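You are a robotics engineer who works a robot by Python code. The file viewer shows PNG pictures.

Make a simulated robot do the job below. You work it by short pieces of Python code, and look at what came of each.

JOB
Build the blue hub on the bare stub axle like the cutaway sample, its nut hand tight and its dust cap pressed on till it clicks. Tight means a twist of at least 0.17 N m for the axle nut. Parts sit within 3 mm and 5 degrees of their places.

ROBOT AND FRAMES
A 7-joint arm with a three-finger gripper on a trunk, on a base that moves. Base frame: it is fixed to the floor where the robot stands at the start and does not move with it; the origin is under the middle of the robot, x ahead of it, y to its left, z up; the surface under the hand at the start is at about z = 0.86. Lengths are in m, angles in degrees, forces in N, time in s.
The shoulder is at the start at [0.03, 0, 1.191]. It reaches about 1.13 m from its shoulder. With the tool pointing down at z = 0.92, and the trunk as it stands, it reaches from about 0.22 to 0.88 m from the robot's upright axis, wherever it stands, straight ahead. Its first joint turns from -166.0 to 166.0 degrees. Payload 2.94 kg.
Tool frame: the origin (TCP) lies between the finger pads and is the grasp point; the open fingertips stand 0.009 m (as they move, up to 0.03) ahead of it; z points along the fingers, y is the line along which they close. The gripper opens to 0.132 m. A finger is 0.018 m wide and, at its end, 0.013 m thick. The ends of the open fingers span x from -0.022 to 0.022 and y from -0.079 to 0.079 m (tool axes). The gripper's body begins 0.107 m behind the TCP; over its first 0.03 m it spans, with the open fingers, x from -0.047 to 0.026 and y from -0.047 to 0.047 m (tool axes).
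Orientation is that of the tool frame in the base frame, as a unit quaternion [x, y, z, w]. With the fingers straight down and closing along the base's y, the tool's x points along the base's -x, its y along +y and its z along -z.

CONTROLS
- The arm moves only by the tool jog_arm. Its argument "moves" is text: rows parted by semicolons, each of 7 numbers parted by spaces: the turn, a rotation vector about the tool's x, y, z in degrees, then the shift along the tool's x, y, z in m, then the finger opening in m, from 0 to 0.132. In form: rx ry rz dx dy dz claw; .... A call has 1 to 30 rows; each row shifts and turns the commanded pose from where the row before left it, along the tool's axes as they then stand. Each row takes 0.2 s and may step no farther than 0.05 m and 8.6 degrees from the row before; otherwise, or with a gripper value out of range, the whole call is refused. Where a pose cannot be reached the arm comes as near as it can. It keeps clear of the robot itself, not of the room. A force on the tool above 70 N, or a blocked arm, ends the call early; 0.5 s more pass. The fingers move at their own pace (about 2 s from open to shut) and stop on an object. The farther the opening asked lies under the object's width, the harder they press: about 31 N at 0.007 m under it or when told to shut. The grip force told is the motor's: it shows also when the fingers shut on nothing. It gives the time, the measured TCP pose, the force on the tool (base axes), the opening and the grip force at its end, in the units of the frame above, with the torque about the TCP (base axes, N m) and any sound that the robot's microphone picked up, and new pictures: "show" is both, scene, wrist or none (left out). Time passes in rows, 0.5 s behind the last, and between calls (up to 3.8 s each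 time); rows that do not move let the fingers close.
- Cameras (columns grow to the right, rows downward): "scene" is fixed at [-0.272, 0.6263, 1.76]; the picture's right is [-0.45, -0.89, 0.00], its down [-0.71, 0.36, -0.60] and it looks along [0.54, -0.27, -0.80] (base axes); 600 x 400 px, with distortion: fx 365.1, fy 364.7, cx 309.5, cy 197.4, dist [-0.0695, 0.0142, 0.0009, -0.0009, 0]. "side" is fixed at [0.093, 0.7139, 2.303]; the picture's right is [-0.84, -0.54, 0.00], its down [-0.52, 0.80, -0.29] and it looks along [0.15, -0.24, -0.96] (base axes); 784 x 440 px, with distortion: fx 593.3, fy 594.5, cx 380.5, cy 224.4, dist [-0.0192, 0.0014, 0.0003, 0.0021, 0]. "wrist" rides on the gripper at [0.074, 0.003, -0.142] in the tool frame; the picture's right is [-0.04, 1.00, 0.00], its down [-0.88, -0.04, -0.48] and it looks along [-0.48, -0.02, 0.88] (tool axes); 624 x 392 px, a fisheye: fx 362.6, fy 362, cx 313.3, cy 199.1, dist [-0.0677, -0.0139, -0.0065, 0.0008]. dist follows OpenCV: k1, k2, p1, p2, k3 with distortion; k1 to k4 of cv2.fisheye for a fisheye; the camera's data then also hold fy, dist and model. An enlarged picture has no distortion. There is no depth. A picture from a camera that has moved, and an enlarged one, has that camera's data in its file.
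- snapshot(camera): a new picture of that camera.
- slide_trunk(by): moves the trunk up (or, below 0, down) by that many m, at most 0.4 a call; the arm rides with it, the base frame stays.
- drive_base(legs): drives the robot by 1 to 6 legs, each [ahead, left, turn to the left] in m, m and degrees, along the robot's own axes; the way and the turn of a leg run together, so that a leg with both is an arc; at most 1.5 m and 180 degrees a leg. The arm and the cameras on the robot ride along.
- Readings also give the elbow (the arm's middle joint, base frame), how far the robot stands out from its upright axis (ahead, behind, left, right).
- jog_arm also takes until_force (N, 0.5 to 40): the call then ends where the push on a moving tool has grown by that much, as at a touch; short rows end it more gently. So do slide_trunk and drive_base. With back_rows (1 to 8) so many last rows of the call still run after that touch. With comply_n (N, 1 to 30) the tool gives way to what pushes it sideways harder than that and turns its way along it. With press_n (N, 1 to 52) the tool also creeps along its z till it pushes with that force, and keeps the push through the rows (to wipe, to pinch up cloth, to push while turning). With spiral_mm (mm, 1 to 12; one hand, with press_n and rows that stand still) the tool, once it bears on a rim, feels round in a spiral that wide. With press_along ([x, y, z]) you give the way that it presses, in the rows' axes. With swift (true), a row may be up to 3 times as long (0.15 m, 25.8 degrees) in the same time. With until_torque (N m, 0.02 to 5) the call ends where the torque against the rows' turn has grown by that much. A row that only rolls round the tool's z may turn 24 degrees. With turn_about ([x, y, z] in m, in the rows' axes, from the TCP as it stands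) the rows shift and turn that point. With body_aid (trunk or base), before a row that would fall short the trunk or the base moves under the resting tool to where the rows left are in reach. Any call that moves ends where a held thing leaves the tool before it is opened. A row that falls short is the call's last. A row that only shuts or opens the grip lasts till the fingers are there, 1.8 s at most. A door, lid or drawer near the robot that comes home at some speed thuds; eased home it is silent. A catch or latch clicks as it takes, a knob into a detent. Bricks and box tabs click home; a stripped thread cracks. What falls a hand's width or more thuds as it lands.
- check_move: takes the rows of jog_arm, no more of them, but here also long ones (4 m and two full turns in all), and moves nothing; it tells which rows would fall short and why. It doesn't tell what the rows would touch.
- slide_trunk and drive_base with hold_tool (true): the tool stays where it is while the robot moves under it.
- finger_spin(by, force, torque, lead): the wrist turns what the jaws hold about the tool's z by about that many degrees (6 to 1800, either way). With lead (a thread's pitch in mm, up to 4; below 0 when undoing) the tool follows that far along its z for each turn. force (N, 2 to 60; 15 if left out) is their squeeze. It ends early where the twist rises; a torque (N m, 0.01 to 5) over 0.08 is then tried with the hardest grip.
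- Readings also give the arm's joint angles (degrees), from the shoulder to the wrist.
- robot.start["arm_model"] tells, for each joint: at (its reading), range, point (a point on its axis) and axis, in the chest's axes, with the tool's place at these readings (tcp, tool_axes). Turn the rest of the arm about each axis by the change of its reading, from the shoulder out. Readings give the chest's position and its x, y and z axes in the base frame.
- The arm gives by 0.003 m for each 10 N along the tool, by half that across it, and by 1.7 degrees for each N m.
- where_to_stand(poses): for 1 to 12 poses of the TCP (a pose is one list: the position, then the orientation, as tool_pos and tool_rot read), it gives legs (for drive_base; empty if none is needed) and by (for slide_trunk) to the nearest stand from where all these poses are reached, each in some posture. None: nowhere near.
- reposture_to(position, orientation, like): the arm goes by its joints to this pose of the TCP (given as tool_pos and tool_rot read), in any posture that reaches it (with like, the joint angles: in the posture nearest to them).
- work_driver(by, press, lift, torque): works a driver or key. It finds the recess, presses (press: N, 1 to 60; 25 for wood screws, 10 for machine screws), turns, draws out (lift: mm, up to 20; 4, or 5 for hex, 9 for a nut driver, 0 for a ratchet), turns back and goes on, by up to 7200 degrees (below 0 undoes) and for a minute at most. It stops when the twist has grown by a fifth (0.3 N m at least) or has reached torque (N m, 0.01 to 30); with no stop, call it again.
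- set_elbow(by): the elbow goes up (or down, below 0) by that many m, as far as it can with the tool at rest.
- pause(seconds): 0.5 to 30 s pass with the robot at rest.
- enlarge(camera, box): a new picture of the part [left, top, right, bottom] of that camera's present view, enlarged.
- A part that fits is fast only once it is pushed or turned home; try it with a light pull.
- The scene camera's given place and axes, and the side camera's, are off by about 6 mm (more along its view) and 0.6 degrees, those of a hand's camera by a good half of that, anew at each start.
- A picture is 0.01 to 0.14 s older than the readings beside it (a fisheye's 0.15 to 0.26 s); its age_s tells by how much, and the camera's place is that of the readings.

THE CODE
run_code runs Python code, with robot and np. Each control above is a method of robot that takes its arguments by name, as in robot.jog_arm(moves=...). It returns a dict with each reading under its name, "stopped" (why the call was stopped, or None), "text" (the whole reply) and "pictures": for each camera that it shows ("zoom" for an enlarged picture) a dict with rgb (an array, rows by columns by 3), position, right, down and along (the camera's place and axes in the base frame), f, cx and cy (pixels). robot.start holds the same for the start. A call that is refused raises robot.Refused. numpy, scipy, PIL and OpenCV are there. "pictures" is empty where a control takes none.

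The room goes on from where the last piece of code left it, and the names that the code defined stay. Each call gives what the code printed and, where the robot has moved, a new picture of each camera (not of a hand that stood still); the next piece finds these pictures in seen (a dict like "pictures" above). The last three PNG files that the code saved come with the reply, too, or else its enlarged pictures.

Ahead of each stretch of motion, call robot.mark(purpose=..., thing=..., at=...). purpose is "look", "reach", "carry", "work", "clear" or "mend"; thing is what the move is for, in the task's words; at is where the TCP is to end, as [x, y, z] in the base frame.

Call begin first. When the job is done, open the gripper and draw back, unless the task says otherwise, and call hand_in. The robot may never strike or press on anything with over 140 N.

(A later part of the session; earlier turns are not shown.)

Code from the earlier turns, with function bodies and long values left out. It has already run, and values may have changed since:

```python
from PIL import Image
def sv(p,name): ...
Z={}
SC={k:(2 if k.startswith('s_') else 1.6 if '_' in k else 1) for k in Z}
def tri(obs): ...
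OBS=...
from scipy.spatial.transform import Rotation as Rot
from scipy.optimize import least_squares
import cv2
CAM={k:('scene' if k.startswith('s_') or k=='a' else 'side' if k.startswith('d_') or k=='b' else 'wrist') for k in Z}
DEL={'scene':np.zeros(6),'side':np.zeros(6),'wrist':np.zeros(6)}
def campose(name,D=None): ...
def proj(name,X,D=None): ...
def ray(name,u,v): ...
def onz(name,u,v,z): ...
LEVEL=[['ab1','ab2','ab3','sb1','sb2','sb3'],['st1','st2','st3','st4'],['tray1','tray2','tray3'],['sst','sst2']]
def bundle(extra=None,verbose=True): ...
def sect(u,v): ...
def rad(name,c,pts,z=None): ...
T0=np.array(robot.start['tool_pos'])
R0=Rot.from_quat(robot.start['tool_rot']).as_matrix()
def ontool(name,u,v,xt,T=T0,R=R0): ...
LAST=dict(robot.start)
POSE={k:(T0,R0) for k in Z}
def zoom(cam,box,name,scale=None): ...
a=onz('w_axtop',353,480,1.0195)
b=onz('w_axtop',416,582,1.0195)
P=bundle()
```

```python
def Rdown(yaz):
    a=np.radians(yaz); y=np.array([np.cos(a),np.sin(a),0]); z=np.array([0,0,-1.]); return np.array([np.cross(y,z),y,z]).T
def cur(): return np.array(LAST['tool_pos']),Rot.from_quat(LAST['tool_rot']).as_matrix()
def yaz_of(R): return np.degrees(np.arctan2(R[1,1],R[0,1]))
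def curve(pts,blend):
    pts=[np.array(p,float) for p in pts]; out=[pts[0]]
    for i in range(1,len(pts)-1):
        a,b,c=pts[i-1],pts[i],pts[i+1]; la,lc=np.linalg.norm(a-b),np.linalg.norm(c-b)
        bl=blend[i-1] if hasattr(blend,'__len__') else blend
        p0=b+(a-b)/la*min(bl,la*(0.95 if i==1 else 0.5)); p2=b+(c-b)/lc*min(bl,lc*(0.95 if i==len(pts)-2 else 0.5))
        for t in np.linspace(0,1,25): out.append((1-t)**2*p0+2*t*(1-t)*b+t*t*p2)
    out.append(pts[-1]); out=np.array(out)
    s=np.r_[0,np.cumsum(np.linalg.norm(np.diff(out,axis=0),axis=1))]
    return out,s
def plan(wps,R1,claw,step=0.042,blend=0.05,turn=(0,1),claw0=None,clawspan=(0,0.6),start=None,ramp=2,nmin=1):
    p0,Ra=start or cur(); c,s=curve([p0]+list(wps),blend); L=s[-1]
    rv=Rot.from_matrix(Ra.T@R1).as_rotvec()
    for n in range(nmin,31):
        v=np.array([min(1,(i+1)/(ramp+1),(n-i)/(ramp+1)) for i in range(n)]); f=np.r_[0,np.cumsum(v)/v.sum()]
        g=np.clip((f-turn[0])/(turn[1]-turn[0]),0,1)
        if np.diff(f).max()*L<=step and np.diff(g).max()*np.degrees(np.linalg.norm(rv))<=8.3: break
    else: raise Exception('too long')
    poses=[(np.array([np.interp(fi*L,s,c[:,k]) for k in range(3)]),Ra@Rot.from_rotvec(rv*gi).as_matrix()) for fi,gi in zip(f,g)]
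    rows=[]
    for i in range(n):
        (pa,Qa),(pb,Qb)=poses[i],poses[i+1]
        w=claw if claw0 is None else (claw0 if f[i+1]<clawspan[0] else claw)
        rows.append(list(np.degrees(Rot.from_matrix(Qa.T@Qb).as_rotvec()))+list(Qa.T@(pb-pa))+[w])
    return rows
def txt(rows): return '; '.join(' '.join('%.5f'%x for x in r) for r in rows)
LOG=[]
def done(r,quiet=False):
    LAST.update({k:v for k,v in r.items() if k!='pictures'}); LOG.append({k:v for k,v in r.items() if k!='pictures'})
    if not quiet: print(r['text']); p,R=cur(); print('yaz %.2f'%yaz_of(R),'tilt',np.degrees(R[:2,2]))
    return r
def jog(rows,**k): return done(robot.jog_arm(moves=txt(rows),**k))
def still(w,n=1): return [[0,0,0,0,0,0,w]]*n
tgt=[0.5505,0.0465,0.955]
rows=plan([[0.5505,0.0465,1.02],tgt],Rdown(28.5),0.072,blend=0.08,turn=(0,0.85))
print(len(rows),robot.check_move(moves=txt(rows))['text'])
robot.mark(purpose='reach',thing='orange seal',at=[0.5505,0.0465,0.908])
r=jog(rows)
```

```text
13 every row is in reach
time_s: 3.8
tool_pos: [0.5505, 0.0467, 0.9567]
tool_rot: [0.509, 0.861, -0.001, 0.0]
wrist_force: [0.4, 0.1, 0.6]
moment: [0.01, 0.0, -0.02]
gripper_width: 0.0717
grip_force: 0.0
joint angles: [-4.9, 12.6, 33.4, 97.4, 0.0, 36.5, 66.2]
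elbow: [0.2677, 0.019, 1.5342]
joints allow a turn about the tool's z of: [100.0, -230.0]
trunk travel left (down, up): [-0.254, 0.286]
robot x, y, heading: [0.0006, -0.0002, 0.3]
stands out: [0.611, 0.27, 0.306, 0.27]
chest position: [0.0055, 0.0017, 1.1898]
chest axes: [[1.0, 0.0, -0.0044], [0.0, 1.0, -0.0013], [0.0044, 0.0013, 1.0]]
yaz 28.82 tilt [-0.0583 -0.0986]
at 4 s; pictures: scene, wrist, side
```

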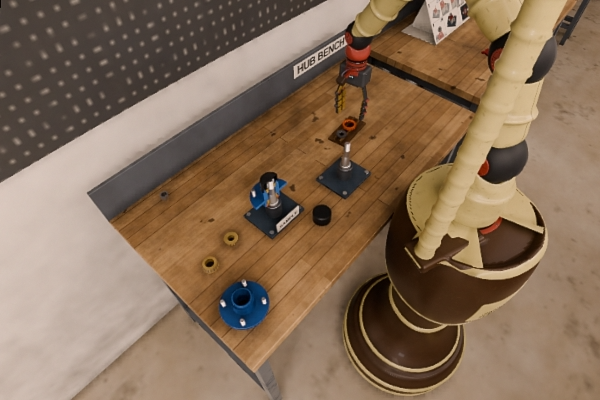

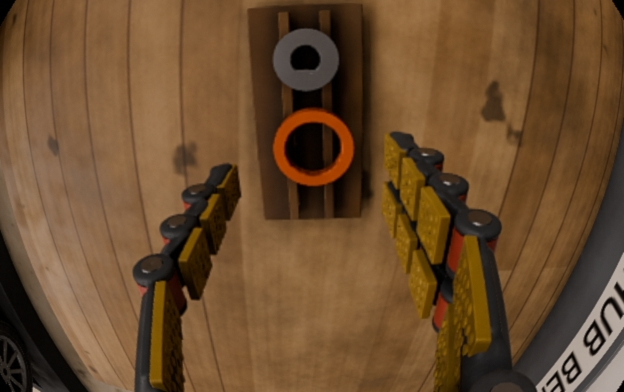

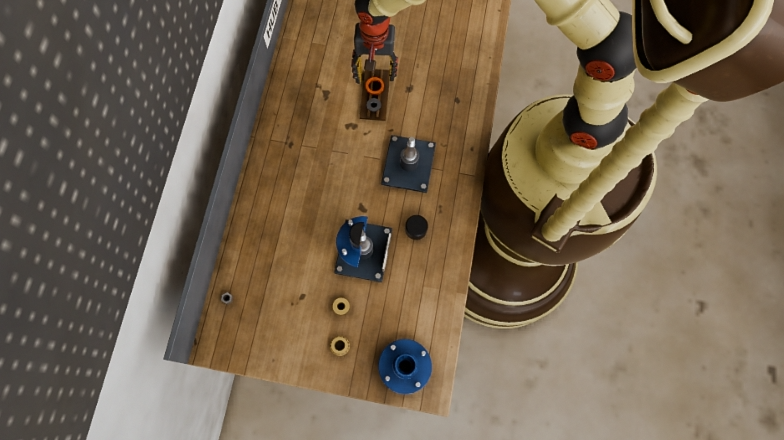

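```python
T,R=cur(); print('cam in tool',R.T@(seen['wrist']['position']-T), R.T@np.array([seen['wrist'][k] for k in ('right','down','along')]).T)
print(R0.T@np.array([Z['w_fi'][k] for k in ('right','down','along')]).T)
zoom('wrist',[180,0,450,240],'w2')
zoom('scene',[315,72,390,148],'s2')
zoom('side',[335,45,415,125],'d2')
```

```text
cam in tool [ 0.0724  0.004  -0.1429] [[-0.0456 -0.8782 -0.4761]
 [ 0.9989 -0.0404 -0.0211]
 [-0.0007 -0.4765  0.8792]]
[[-0.0434 -0.8788 -0.4752]
 [ 0.9991 -0.0372 -0.0223]
 [ 0.0019 -0.4757  0.8796]]
at 4 s; pictures: w2.png, s2.png, d2.png
```

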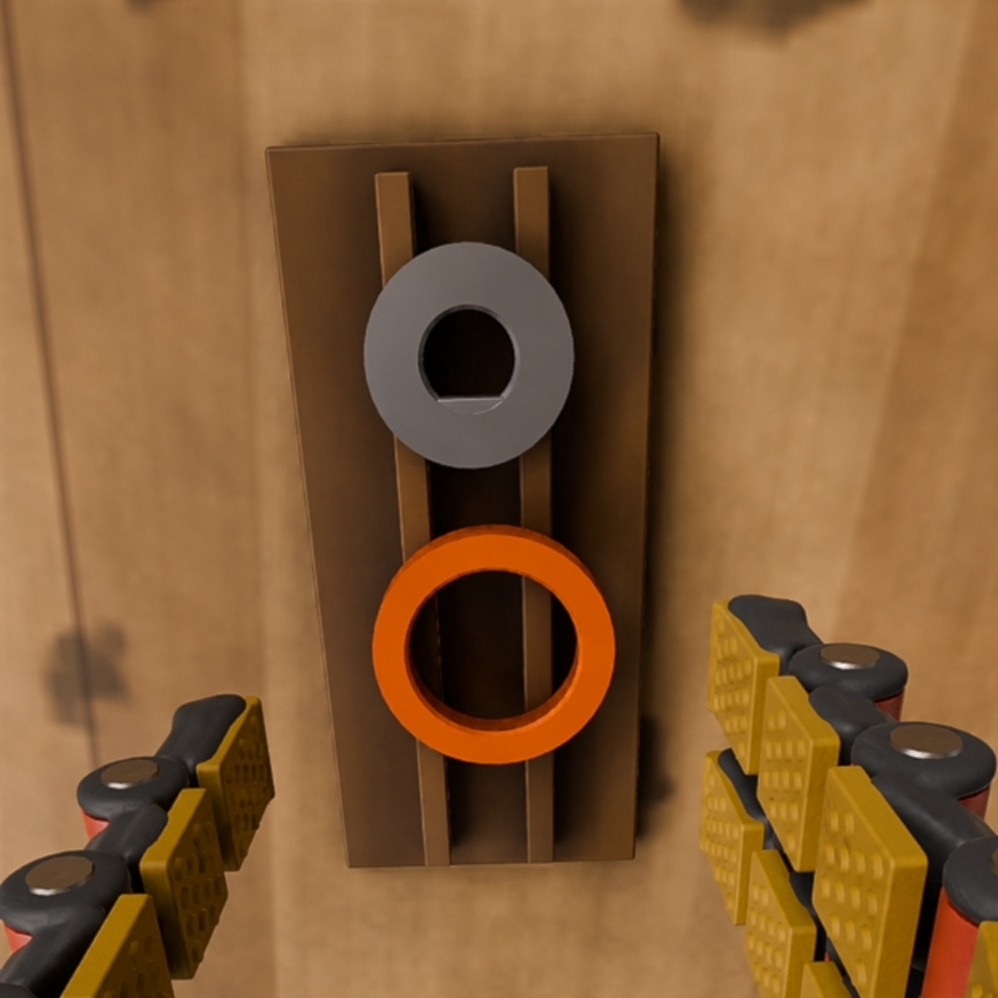

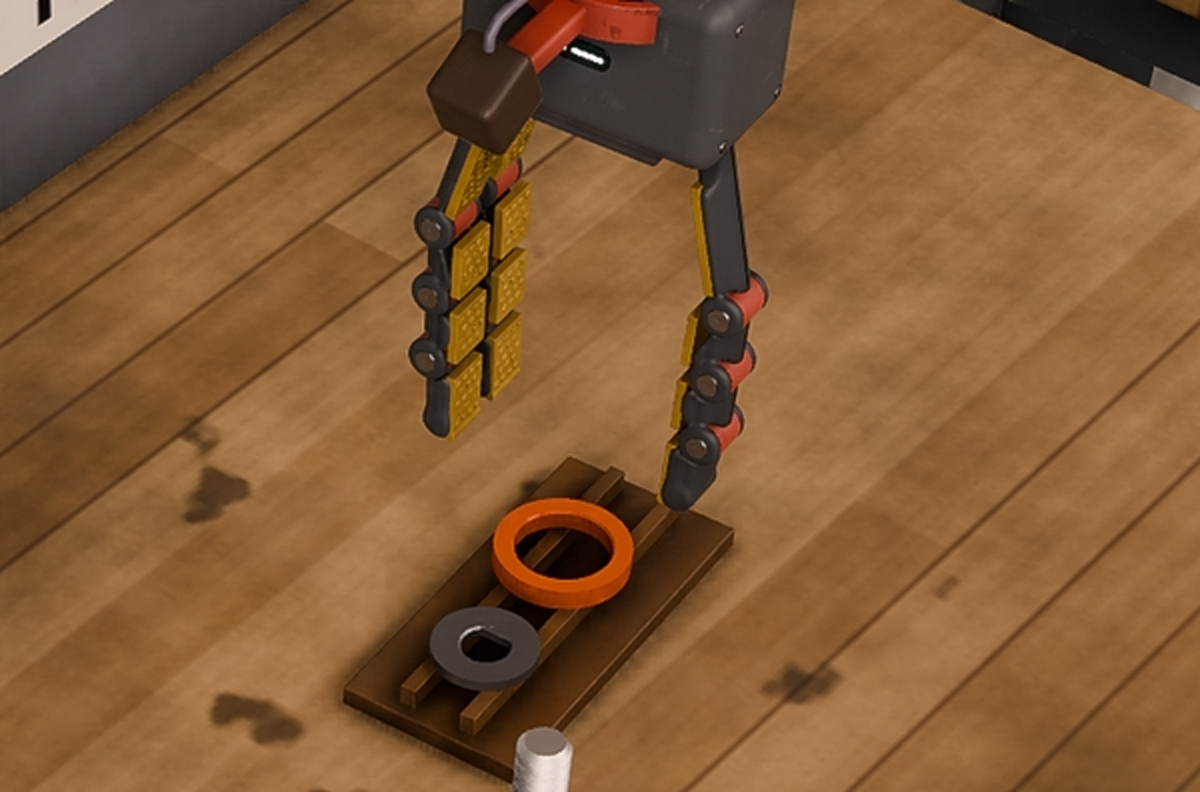

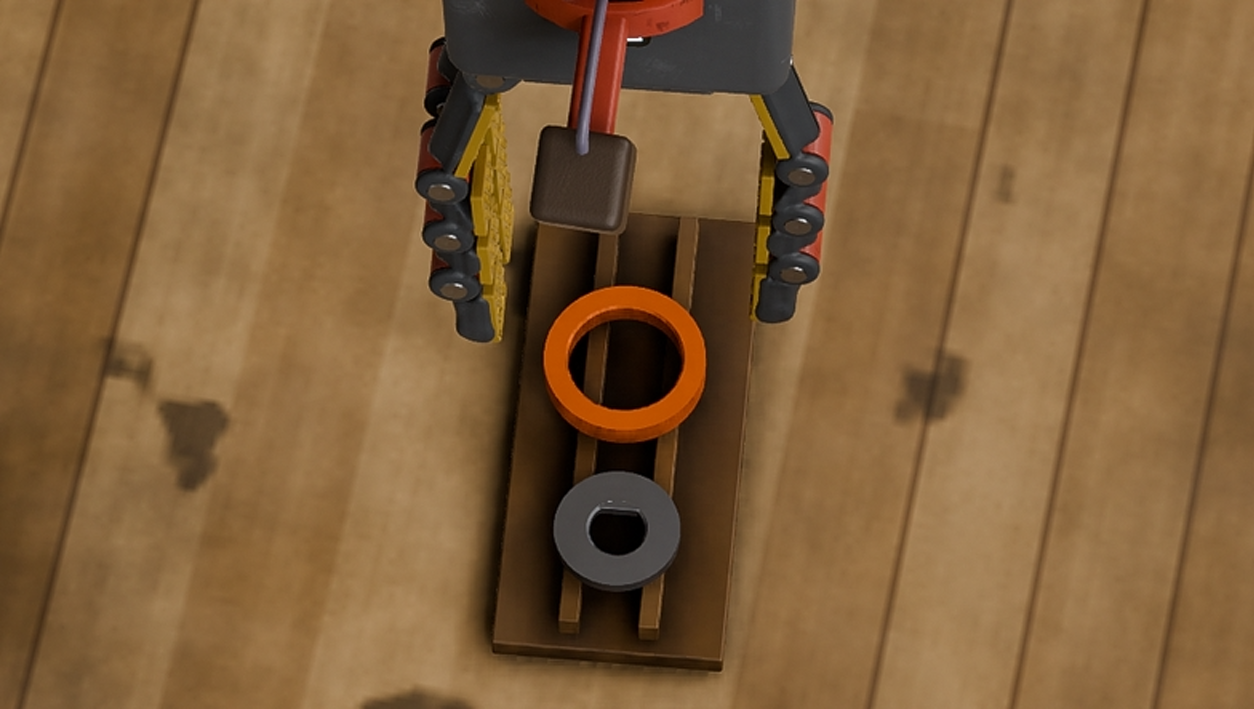

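```python
OBS['tray1']+=[('w2',349,866),('s2',733,531)]
OBS['tray2']+=[('w2',635,859),('s2',570,456)]
OBS['tray3']+=[('w2',659,132),('s2',344,690),('d2',493,641)]
OBS['tray4']=[('w2',266,148),('d2',722,660)]; LEVEL[2].append('tray4')
OBS['seal']+=[('w2',494,651.5),('s2',563,545.5),('d2',625,358)]
OBS['washer']+=[('w2',469.3,360),('s2',485,645),('d2',617,528)]
OBS.update({'B_f1':[('s2',430,229),('d2',440,191)],'B_f2':[('s2',428,295),('d2',447,241),('w2',926,741)],'B_f3':[('s2',425,359),('d2',453,291),('w2',850,656)],
'B_t1':[('s2',719,320),('d2',801,176)],'B_t2':[('s2',707,385),('d2',798,225),('w2',60,872)],'B_t3':[('s2',696,449),('d2',795,274),('w2',130,771)],
'B_ftip':[('s2',452,437),('d2',501,338),('w2',714,602)],'B_ttip':[('d2',750,318),('w2',259,700)],'B_ftip4':[('s2',519,363),('w2',699,844)]})
VIEW={}  # per-stand pose noise of the wrist camera
def vkey(name): return tuple(np.round(Z[name]['position'],4))
def campose(name,D=None):
    D=D or DEL
    z=Z[name]; d=D[CAM[name]]
    if CAM[name]=='wrist': d=d+D.get(vkey(name),0)
    if 'R' not in z:
        U,_,Vt=np.linalg.svd(np.array([z['right'],z['down'],z['along']]).T); z['R']=U@Vt
    R=z['R']
    return np.array(z['position'])+R@d[:3], R@cv2.Rodrigues(d[3:])[0]
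def bundle(show=()):
    keys=list(OBS); X0=np.array([tri(OBS[k])[0] for k in keys])
    cams=['scene','side','wrist']+sorted({vkey(o[0]) for k in keys for o in OBS[k] if CAM[o[0]]=='wrist'})
    byim={}
    for i,k in enumerate(keys):
        for n,u,v in OBS[k]: byim.setdefault(n,[]).append((i,u,v))
    byim={n:(np.array([a[0] for a in l]),np.array([a[1:] for a in l])) for n,l in byim.items()}
    LI=[[keys.index(k) for k in L] for L in LEVEL]; nc=len(cams)
    def unpack(x): return dict(zip(cams,x[:6*nc].reshape(-1,6))),x[6*nc:].reshape(-1,3)
    def res(x):
        D,X=unpack(x); r=[]
        for n,(ii,uv) in byim.items(): r.append(((proj(n,X[ii],D)-uv)/SC[n]/0.6).ravel())
        for c in D:
            sg=np.array([.004,.004,.007,.007,.007,.007])*(0.55 if c=='wrist' else 1) if isinstance(c,str) else np.array([.0005]*3+[.002]*3)
            r.append(D[c]/sg)
        for L in LI: r.append((X[L,2]-X[L,2].mean())/0.0002)
        return np.concatenate(r)
    s=least_squares(res,np.r_[np.concatenate([DEL.get(c,np.zeros(6)) for c in cams]),X0.ravel()],x_scale=0.001,loss='soft_l1',f_scale=2)
    D,X=unpack(s.x); DEL.update(D); P=dict(zip(keys,X))
    for c in D: print(c if isinstance(c,str) else np.array(c),D[c][:3]*1000,np.degrees(D[c][3:]))
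    for k in show: print(k,P[k],[(n,(proj(n,P[k])-[u,v]).round(1).tolist()) for n,u,v in OBS[k]])
    return P
P=bundle(['axtop','seal','washer','tray1','tray2','tray3','tray4','nut','bi','bo','hub','cap','B_f3','B_t3'])
for k in ['f1','f2','f3','t1','t2','t3','ttip','ttip2','ftip']: print(k,R0.T@(P[k]-T0))
for k in [k for k in P if k.startswith('B_')]+['seal']: print(k,R.T@(P[k]-T))
a=onz('w2',438,399,P['washer'][2]);b=onz('w2',502,397,P['washer'][2]); print('washer flat dir',np.degrees(np.arctan2(*(b-a)[1::-1])))
print('rail top',tri([('w2',375,173),('s2',459,713),('d2',639,626)]))
```

```text
scene [ 2.1139 -1.2789 -8.0892] [ 0.1998  0.2304 -0.059 ]
side [-6.437   0.9097  0.6218] [ 0.1865  0.0055 -0.3045]
wrist [ 0.8519 -0.5754  1.3381] [0.1632 0.0888 0.0629]
[0.3553 0.3396 1.4083] [ 0.0261 -0.1548  0.0996] [-0.1275 -0.0204  0.0588]
[0.5193 0.1123 1.0995] [ 0.0171  0.1244 -0.0771] [ 0.2048  0.0447 -0.0408]
axtop [0.3614 0.1778 1.0206] [('s_axle', [0.2, -0.9]), ('d_axle', [1.3, -1.4]), ('w_axle', [1.4, -0.1]), ('s_tray', [1.1, -0.1])]
seal [0.5544 0.0444 0.8903] [('s_tray', [0.3, 1.1]), ('w_tray', [0.1, 1.9]), ('w2', [-0.5, -0.4]), ('s2', [0.3, -0.6]), ('d2', [0.8, 0.4])]
washer [0.5264 0.0914 0.8861] [('s_tray', [1.2, 1.2]), ('w_tray', [-0.0, 0.4]), ('w2', [0.9, -0.7]), ('s2', [0.6, -1.1]), ('d2', [0.6, -0.3])]
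tray1 [ 0.5502 -0.0258  0.8737] [('s_tray', [0.5, -0.5]), ('d_tray', [-0.4, 0.2]), ('w_tray', [0.1, -1.1]), ('w2', [0.8, -0.1]), ('s2', [0.7, -2.2])]
tray2 [0.611  0.0069 0.8737] [('s_tray', [-0.8, 0.1]), ('d_tray', [0.2, -0.5]), ('w_tray', [-1.1, 0.7]), ('w2', [-0.4, -1.9]), ('s2', [-1.1, -0.1])]
tray3 [0.5405 0.1385 0.8737] [('s_tray', [1.3, -0.4]), ('d_tray', [-1.0, 1.4]), ('w_tray', [-0.3, -0.2]), ('w2', [-0.2, 0.4]), ('s2', [0.2, -2.7]), ('d2', [-0.4, 1.3])]
tray4 [0.4792 0.1057 0.8738] [('w2', [0.7, 0.1]), ('d2', [1.2, 0.6])]
nut [0.5408 0.7171 0.8812] [('s_nut', [-1.4, -0.3]), ('d_nut', [0.8, -0.3]), ('w_nut', [-0.5, -0.2])]
bi [0.2488 0.6601 0.8818] [('s_bear', [0.2, -0.1]), ('d_bear', [-0.1, 0.2])]
bo [0.2978 0.5818 0.8815] [('s_bear', [-0.0, 0.0]), ('d_bear', [0.0, -0.0])]
hub [0.0939 0.6169 0.9384] [('s_hub', [-0.4, 0.2]), ('d_hub', [0.1, -0.3])]
cap [0.2517 0.3159 0.9011] [('s_cap', [0.3, -0.1]), ('d_cap', [-0.1, 0.2])]
B_f3 [0.5838 0.0889 0.9655] [('s2', [-0.3, 0.9]), ('d2', [0.3, -1.4]), ('w2', [0.1, -0.3])]
B_t3 [0.5049 0.0307 0.9643] [('s2', [0.1, 0.9]), ('d2', [-1.4, 1.0]), ('w2', [-0.4, 0.7])]
f1 [ 0.0197  0.0796 -0.0801]
f2 [ 0.0197  0.0791 -0.054 ]
f3 [ 0.0195  0.0786 -0.0277]
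t1 [ 0.0068 -0.0801 -0.0803]
t2 [ 0.0075 -0.0789 -0.0547]
t3 [ 0.0072 -0.0791 -0.0277]
ttip [ 0.005  -0.0673  0.0013]
ttip2 [-0.0117 -0.0665 -0.0003]
ftip [0.018  0.0665 0.0011]
B_f1 [ 0.0209  0.0511 -0.0609]
B_f2 [ 0.0207  0.0501 -0.0348]
B_f3 [ 0.0209  0.0495 -0.0089]
B_t1 [ 0.0082 -0.0487 -0.0604]
B_t2 [ 0.0079 -0.0481 -0.0339]
B_t3 [ 0.008  -0.0477 -0.0076]
B_ftip [0.0201 0.0369 0.0182]
B_ttip [ 0.0062 -0.0353  0.0209]
B_ftip4 [-0.0191  0.0353  0.0123]
seal [-0.0038  0.0024  0.0664]
washer flat dir 27.93074860966168
rail top (array([0.5017, 0.1136, 0.8846]), [np.float64(3.8), np.float64(2.0), np.float64(2.1)])
at 4 s; pictures: none, as the robot has not moved
```

```python
del OBS['B_ftip4']
pc,Rc=campose('w2')
H_o=Rc.T@(T+R@np.array([-0.0025,0.0009,0])-pc); H_R=Rc.T@R   # hand frame in camera coordinates
def hand(name):
    pc,Rc=campose(name); return pc+Rc@H_o, Rc@H_R
tgt=T+R@np.array([-0.0013,0.0015,0.0506])
robot.mark(purpose='reach',thing='orange seal',at=tgt.tolist())
r=jog(plan([tgt],Rdown(28.3),0.072,step=0.02)+still(0.041,1)+still(0.041,1))
print(tgt)
zoom('wrist',[225,95,400,270],'w3')
zoom('scene',[325,98,375,146],'s3')
```

```text
time_s: 6.9
tool_pos: [0.5537, 0.0453, 0.9079]
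tool_rot: [0.516, 0.857, -0.001, 0.002]
wrist_force: [-1.3, 0.2, 0.8]
mean force: [-0.32, -0.11, 0.4]
moment: [0.01, -0.01, 0.05]
gripper_width: 0.0485
grip_force: 30.0
joint angles: [-4.9, 16.6, 35.8, 95.9, -0.1, 31.4, 67.0]
elbow: [0.2937, 0.0249, 1.5075]
joints allow a turn about the tool's z of: [100.0, -230.0]
trunk travel left (down, up): [-0.254, 0.286]
robot x, y, heading: [0.0006, -0.0002, 0.3]
stands out: [0.608, 0.27, 0.306, 0.27]
chest position: [0.0058, 0.0017, 1.1898]
chest axes: [[1.0, 0.0, -0.0047], [0.0, 1.0, -0.0013], [0.0047, 0.0013, 1.0]]
yaz 27.90 tilt [ 0.1372 -0.2163]
[0.5524 0.0462 0.9061]
at 7 s; pictures: scene, wrist, side, w3.png, s3.png
```

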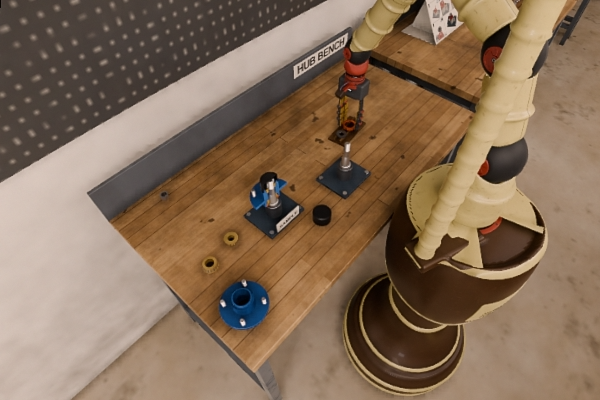

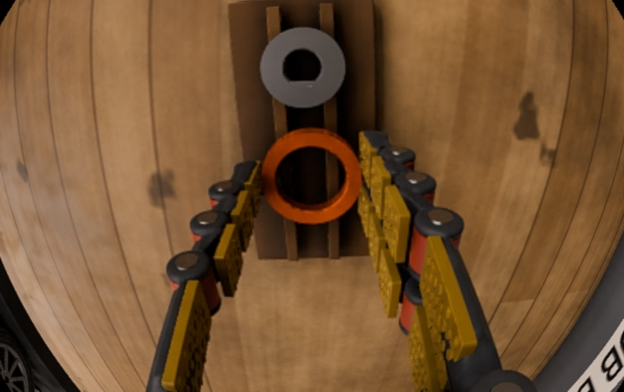

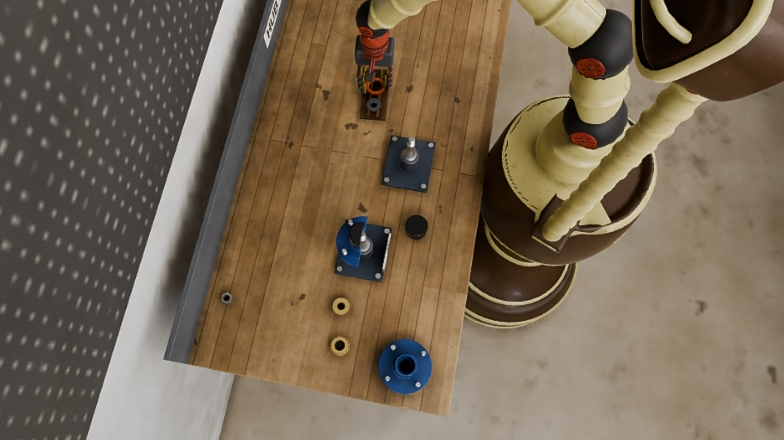

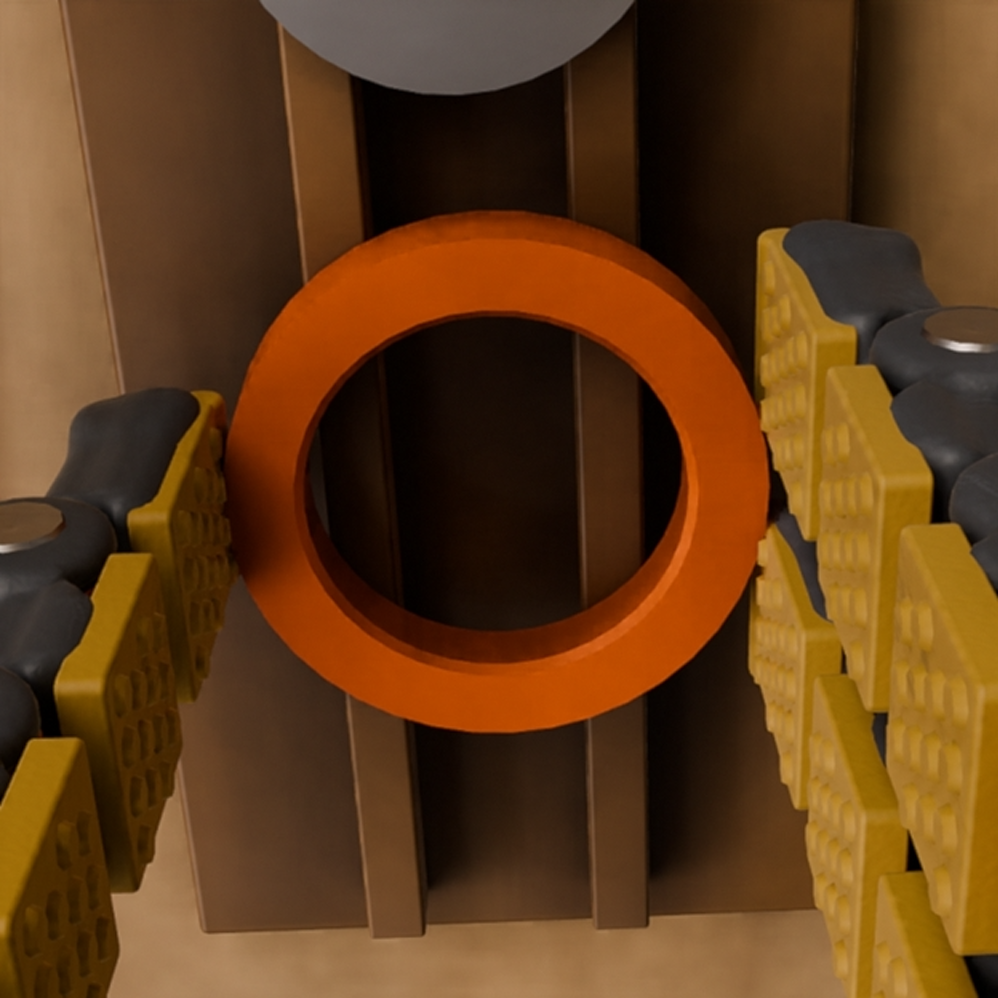

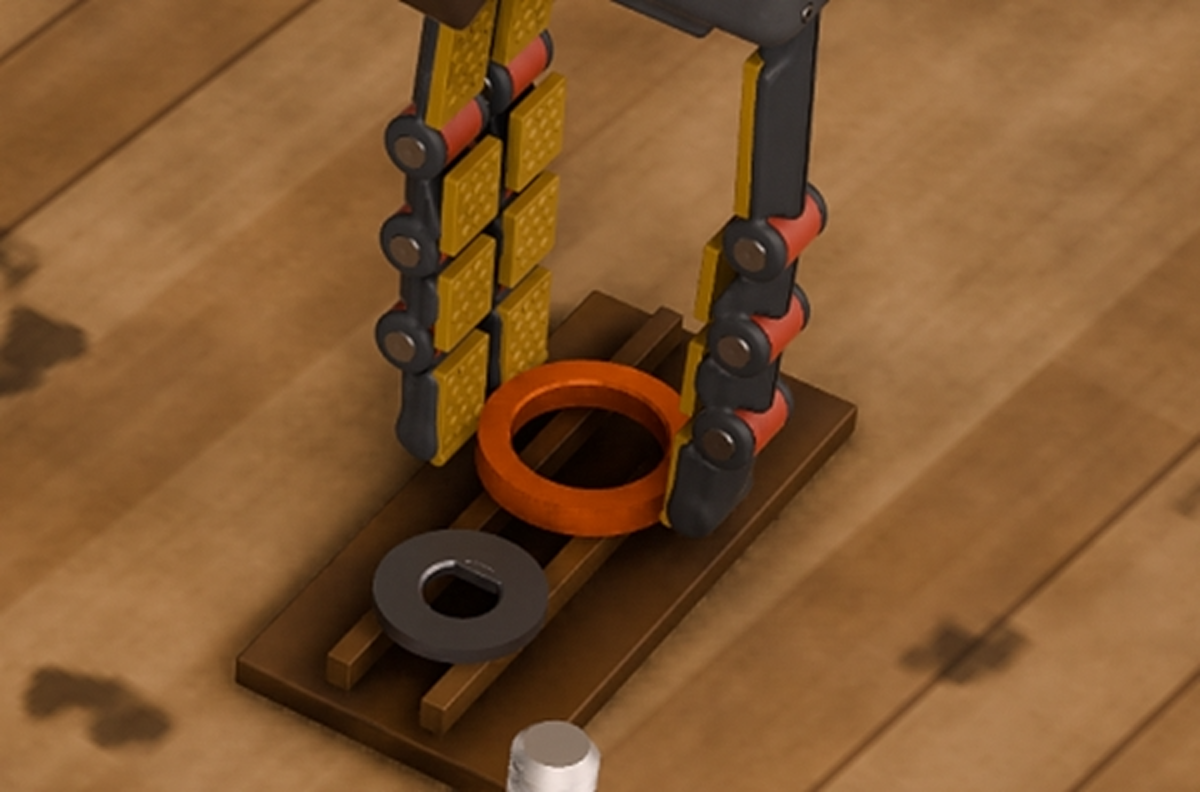

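```python
from scipy.ndimage import map_coordinates, gaussian_filter
def circ(c,r,th,n=(0,0)):
    Rr=Rot.from_rotvec([-n[1],n[0],0]).as_matrix()
    return np.asarray(c)+r*np.stack([np.cos(th),np.sin(th),0*th],-1)@Rr.T
def edges(name,c,r,angs,win,n=(0,0)):
    z=Z[name]; s=SC[name]
    if 'g' not in z: z['g']=np.stack([gaussian_filter(np.sqrt(z['rgb'][...,k].astype(float)+4),0.7) for k in range(3)],-1)
    th=np.radians(angs); uv=(proj(name,circ(c,r,th,n))+.5)/s-.5; uv2=(proj(name,circ(c,r,th+1e-3,n))+.5)/s-.5
    t=uv2-uv; t/=np.linalg.norm(t,axis=1)[:,None]; nn=np.stack([t[:,1],-t[:,0]],1)
    o=np.arange(-win,win+.01,0.2); pts=uv[:,None]+nn[:,None]*o[None,:,None]
    v=np.stack([map_coordinates(z['g'][...,k],[pts[...,1],pts[...,0]],order=3,mode='nearest') for k in range(3)],-1)
    g=np.linalg.norm(np.gradient(v,axis=1),axis=2); i=g.argmax(1); ok=(i>0)&(i<len(o)-1)
    return ((pts[np.arange(len(i)),i]+.5)*s-.5)[ok]
def fitc(views,c,r,free='xyz',wins=(8,4,2.5),n=(0,0),draw=True,label=''):
    # views: {name: angles}
    x=np.array([*c,r,*n],float); idx=['xyzrab'.index(k) for k in free]
    for w in wins:
        E={nm:edges(nm,x[:3],x[3],np.asarray(a,float),w if CAM[nm]=='wrist' else max(1.5,w/2),x[4:]) for nm,a in views.items()}
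        RY={nm:np.array([ray(nm,*e)[1] for e in E[nm]]) for nm in E}
        def res(y):
            q=x.copy(); q[idx]=y; nv=Rot.from_rotvec([-q[5],q[4],0]).apply([0,0,1.]); out=[]
            for nm in E:
                p=campose(nm)[0]; d=RY[nm]; t=((q[:3]-p)@nv)/(d@nv); X=p+d*t[:,None]
                out.append((np.linalg.norm(X-q[:3],axis=1)-q[3])*Z[nm]['f']/t)
            return np.concatenate(out)
        s=least_squares(res,x[idx],x_scale=1e-3,loss='cauchy',f_scale=max(0.5,w/5)); x[idx]=s.x
    print(label,'c',x[:3],'dia %.2f'%(2000*x[3]),'tilt',np.degrees(x[4:]).round(2),'medres %.2f'%np.median(abs(s.fun)),'inl %d/%d'%((abs(s.fun)<1).sum(),len(s.fun)))
    if draw:
        for nm in views: over(nm,circ(x[:3],x[3],np.radians(np.arange(0,360,6.)),x[4:]))
    return x
def over(nm,X,col=(0,255,0)):
    im=np.array(Image.open(nm+'.png').convert('RGB'))
    for u,v in np.atleast_2d(proj(nm,X)): cv2.circle(im,(int(round(u*8)),int(round(v*8))),10,col,-1,cv2.LINE_AA,3)
    Image.fromarray(im).save(nm+'.png')
ALL=np.arange(0,360,3.)
def arc(a,b,st=2): return np.arange(a,b,st*1.)
fitc({'w2':arc(200,400),'s2':arc(230,420),'d2':arc(200,400)},P['seal'],0.0246,'xyzr',label='seal0',draw=False)
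xw=fitc({'w2':ALL,'s2':arc(230,420),'d2':arc(200,400)},P['washer'],0.019,'xyzr',label='washer0',draw=False)
xs=fitc({'w3':arc(200,400),'s3':arc(260,420)},P['seal'],0.0246,'xyzr',label='seal1',draw=False)
Th,Rh=hand('w3'); print('hand',Th,'hand before',hand('w2')[0],'seal in hand',Rh.T@(xs[:3]-Th))
for k,o in {'f3':[('s3',400,346),('w3',968,329)],'t3':[('s3',718,442),('w3',15,524)],'ftip':[('s3',438,465),('w3',760,233)],'ttip':[('s3',663,523),('w3',221,395)]}.items():
    X,e=tri(o); print(k,X,Rh.T@(X-Th),e)
AX=P['axtop']
fitc({'w_axle':ALL,'s_axle':ALL,'d_axle':ALL},AX,0.005,'xyzr',label='axtop',draw=False,wins=(4,2.5))
fitc({'w_axle':arc(-20,200),'s_axle':arc(20,270),'d_axle':arc(-10,240)},AX-[0,0,.095],0.022,'xyzr',label='base')
fitc({'w_axle':arc(0,180),'s_axle':arc(50,240),'d_axle':arc(20,210)},AX-[0,0,.087],0.016,'xyzr',label='collar')
```

```text
seal0 c [0.5548 0.0438 0.8899] dia 49.61 tilt [0. 0.] medres 0.38 inl 253/290
washer0 c [0.5263 0.0913 0.8862] dia 38.36 tilt [0. 0.] medres 0.30 inl 278/306
seal1 c [0.5534 0.0441 0.8904] dia 48.92 tilt [0. 0.] medres 0.14 inl 151/166
hand [0.5532 0.0439 0.907 ] hand before [0.5525 0.0449 0.9567] seal in hand [0.0001 0.0004 0.0166]
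f3 [0.5742 0.0816 0.9134] [ 0.0235  0.0363 -0.0066] [np.float64(0.2), np.float64(0.2)]
t3 [0.5162 0.0367 0.9141] [ 0.011  -0.036  -0.0071] [np.float64(0.1), np.float64(0.1)]
ftip [0.5645 0.0751 0.8847] [0.0223 0.0247 0.0222] [np.float64(0.4), np.float64(0.4)]
ttip [0.5277 0.0398 0.8832] [ 0.0085 -0.0244  0.0238] [np.float64(0.1), np.float64(0.1)]
axtop c [0.3613 0.1779 1.0207] dia 11.92 tilt [0. 0.] medres 0.15 inl 248/260
base c [0.3613 0.1775 0.925 ] dia 47.87 tilt [0. 0.] medres 0.26 inl 280/296
collar c [0.3613 0.1774 0.933 ] dia 34.01 tilt [0. 0.] medres 0.18 inl 277/278
at 7 s; pictures: w_axle.png, s_axle.png, d_axle.png
```

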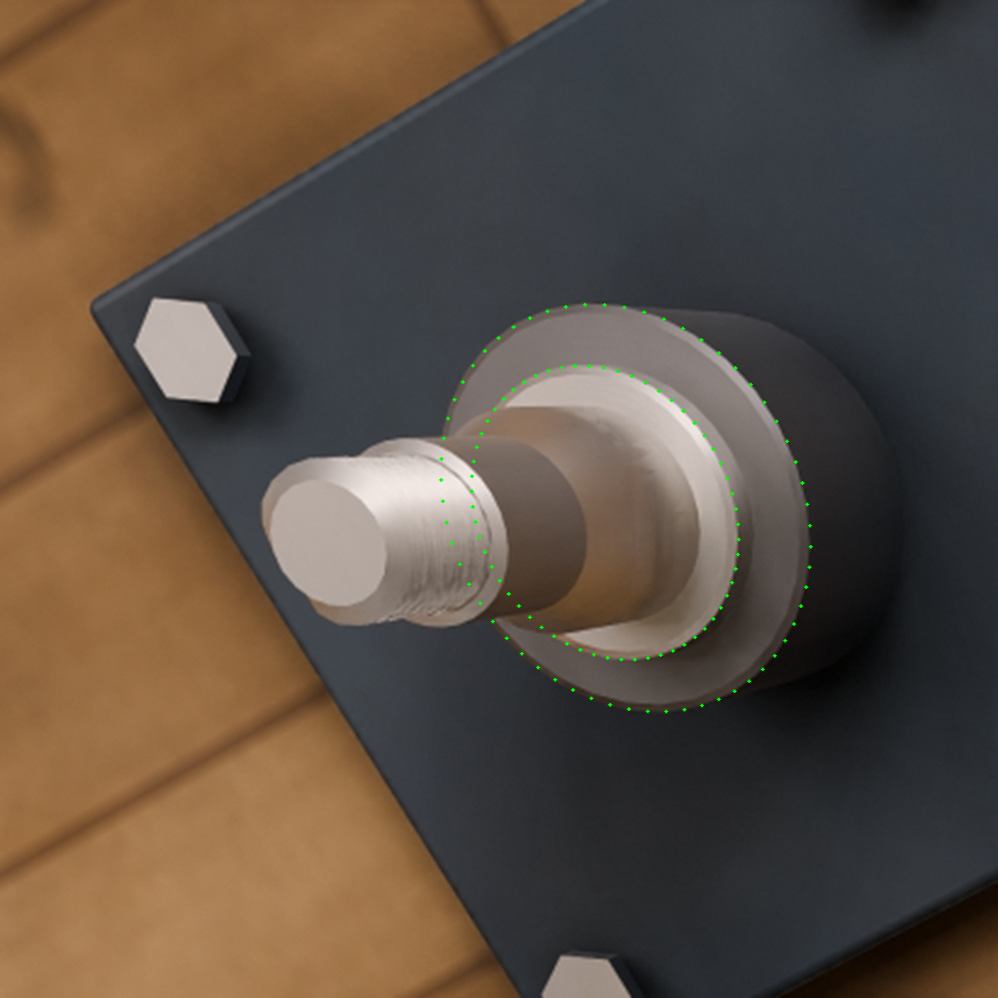

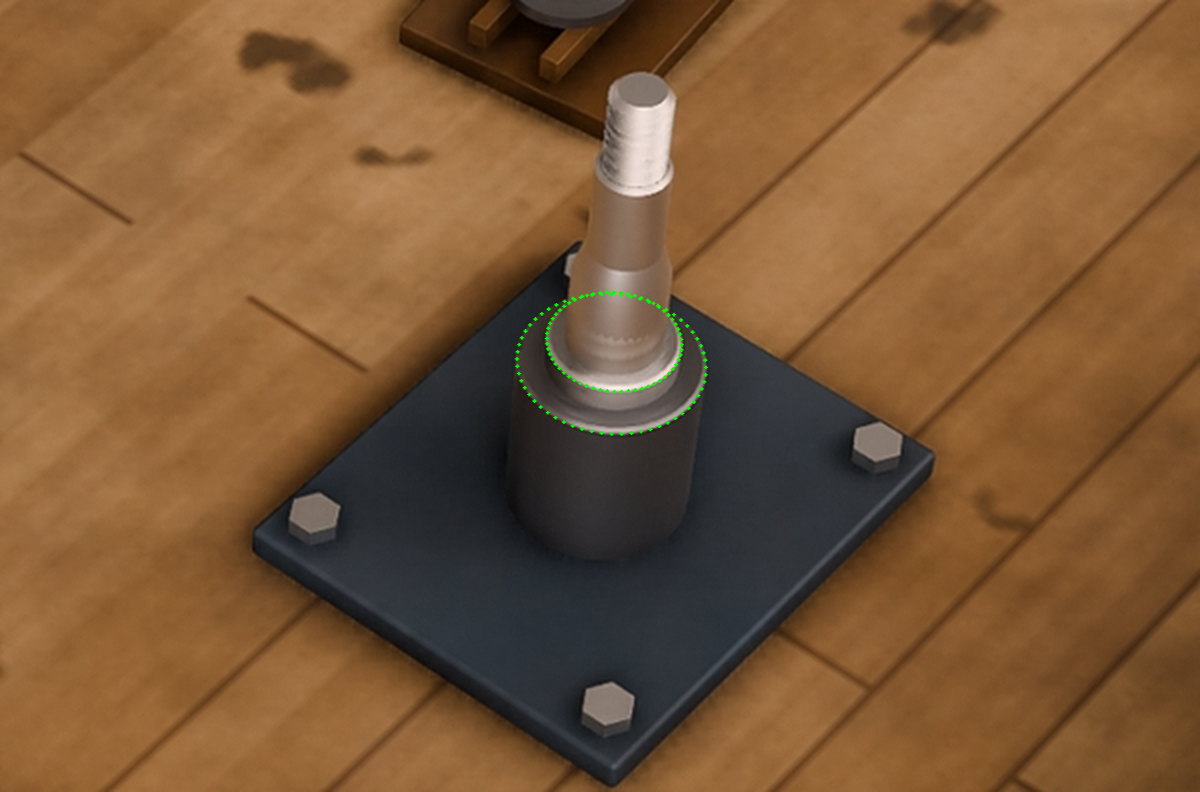

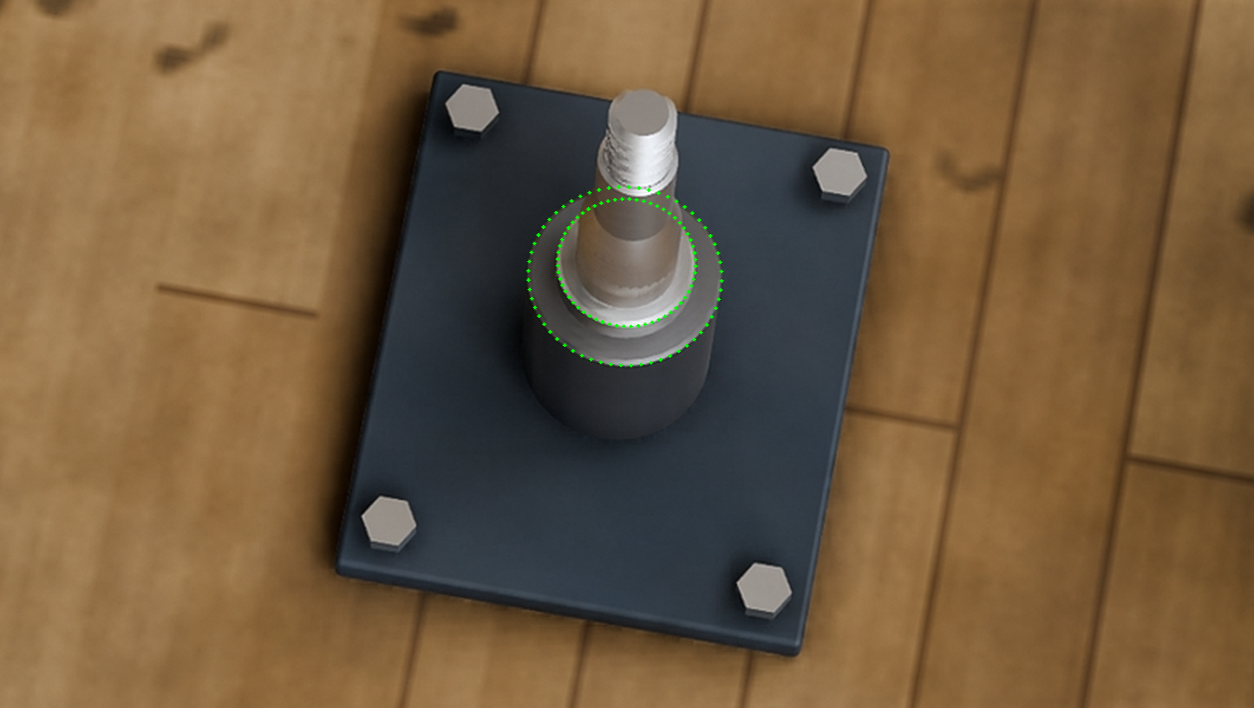

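```python
AXY=np.array([0.3613,0.1777])
def pix(cam,X):
    c=seen[cam] if cam!='wrist' else robot.snapshot(camera='wrist')['pictures']['wrist']
    Z['_']=dict(c); CAM['_']=cam; p,Rr=campose('_'); q=((np.asarray(X)-p)@Rr).reshape(1,1,3)
    K=np.array([[c['f'],0,c['cx']],[0,c['fy'],c['cy']],[0,0,1.]])
    if cam=='wrist': return cv2.fisheye.projectPoints(q,np.zeros(3),np.zeros(3),K,np.array(c['dist']))[0].ravel()
    return cv2.projectPoints(q,np.zeros(3),np.zeros(3),K,np.array(c['dist']))[0].ravel()
def zat(cam,X,h,name):
    u,v=pix(cam,X); Hh,W=seen[cam]['rgb'].shape[:2] if cam in seen else (392,624)
    return zoom(cam,[max(0,u-h),max(0,v-h),min(W,u+h),min(Hh,v+h)],name)
T,R=cur()
robot.mark(purpose='carry',thing='orange seal',at=[*AXY,0.950])
r=jog(plan([T+[0,0,0.155],[*AXY,1.063]],Rdown(28),0.041,blend=0.125))
zat('wrist',[*AXY,1.02],100,'w4'); zat('scene',[*AXY,1.03],30,'s4'); zat('side',[*AXY,1.0],36,'d4')
```

```text
time_s: 9.7
tool_pos: [0.3599, 0.1767, 1.0642]
tool_rot: [0.515, 0.857, 0.0, -0.001]
wrist_force: [0.7, 0.2, -0.8]
moment: [-0.03, 0.0, -0.01]
gripper_width: 0.0485
grip_force: 30.3
joint angles: [-28.0, -13.1, 31.2, 118.9, 0.3, 42.8, 89.9]
elbow: [0.0838, 0.0274, 1.608]
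joints allow a turn about the tool's z of: [80.0, -260.0]
trunk travel left (down, up): [-0.254, 0.286]
robot x, y, heading: [0.0006, -0.0002, 0.3]
stands out: [0.426, 0.27, 0.307, 0.27]
chest position: [0.0027, 0.0016, 1.1897]
chest axes: [[1.0, 0.0, -0.0025], [0.0, 1.0, -0.0019], [0.0025, 0.0019, 1.0]]
yaz 27.99 tilt [-0.0982  0.059 ]
at 10 s; pictures: scene, wrist, side, w4.png, s4.png, d4.png
```

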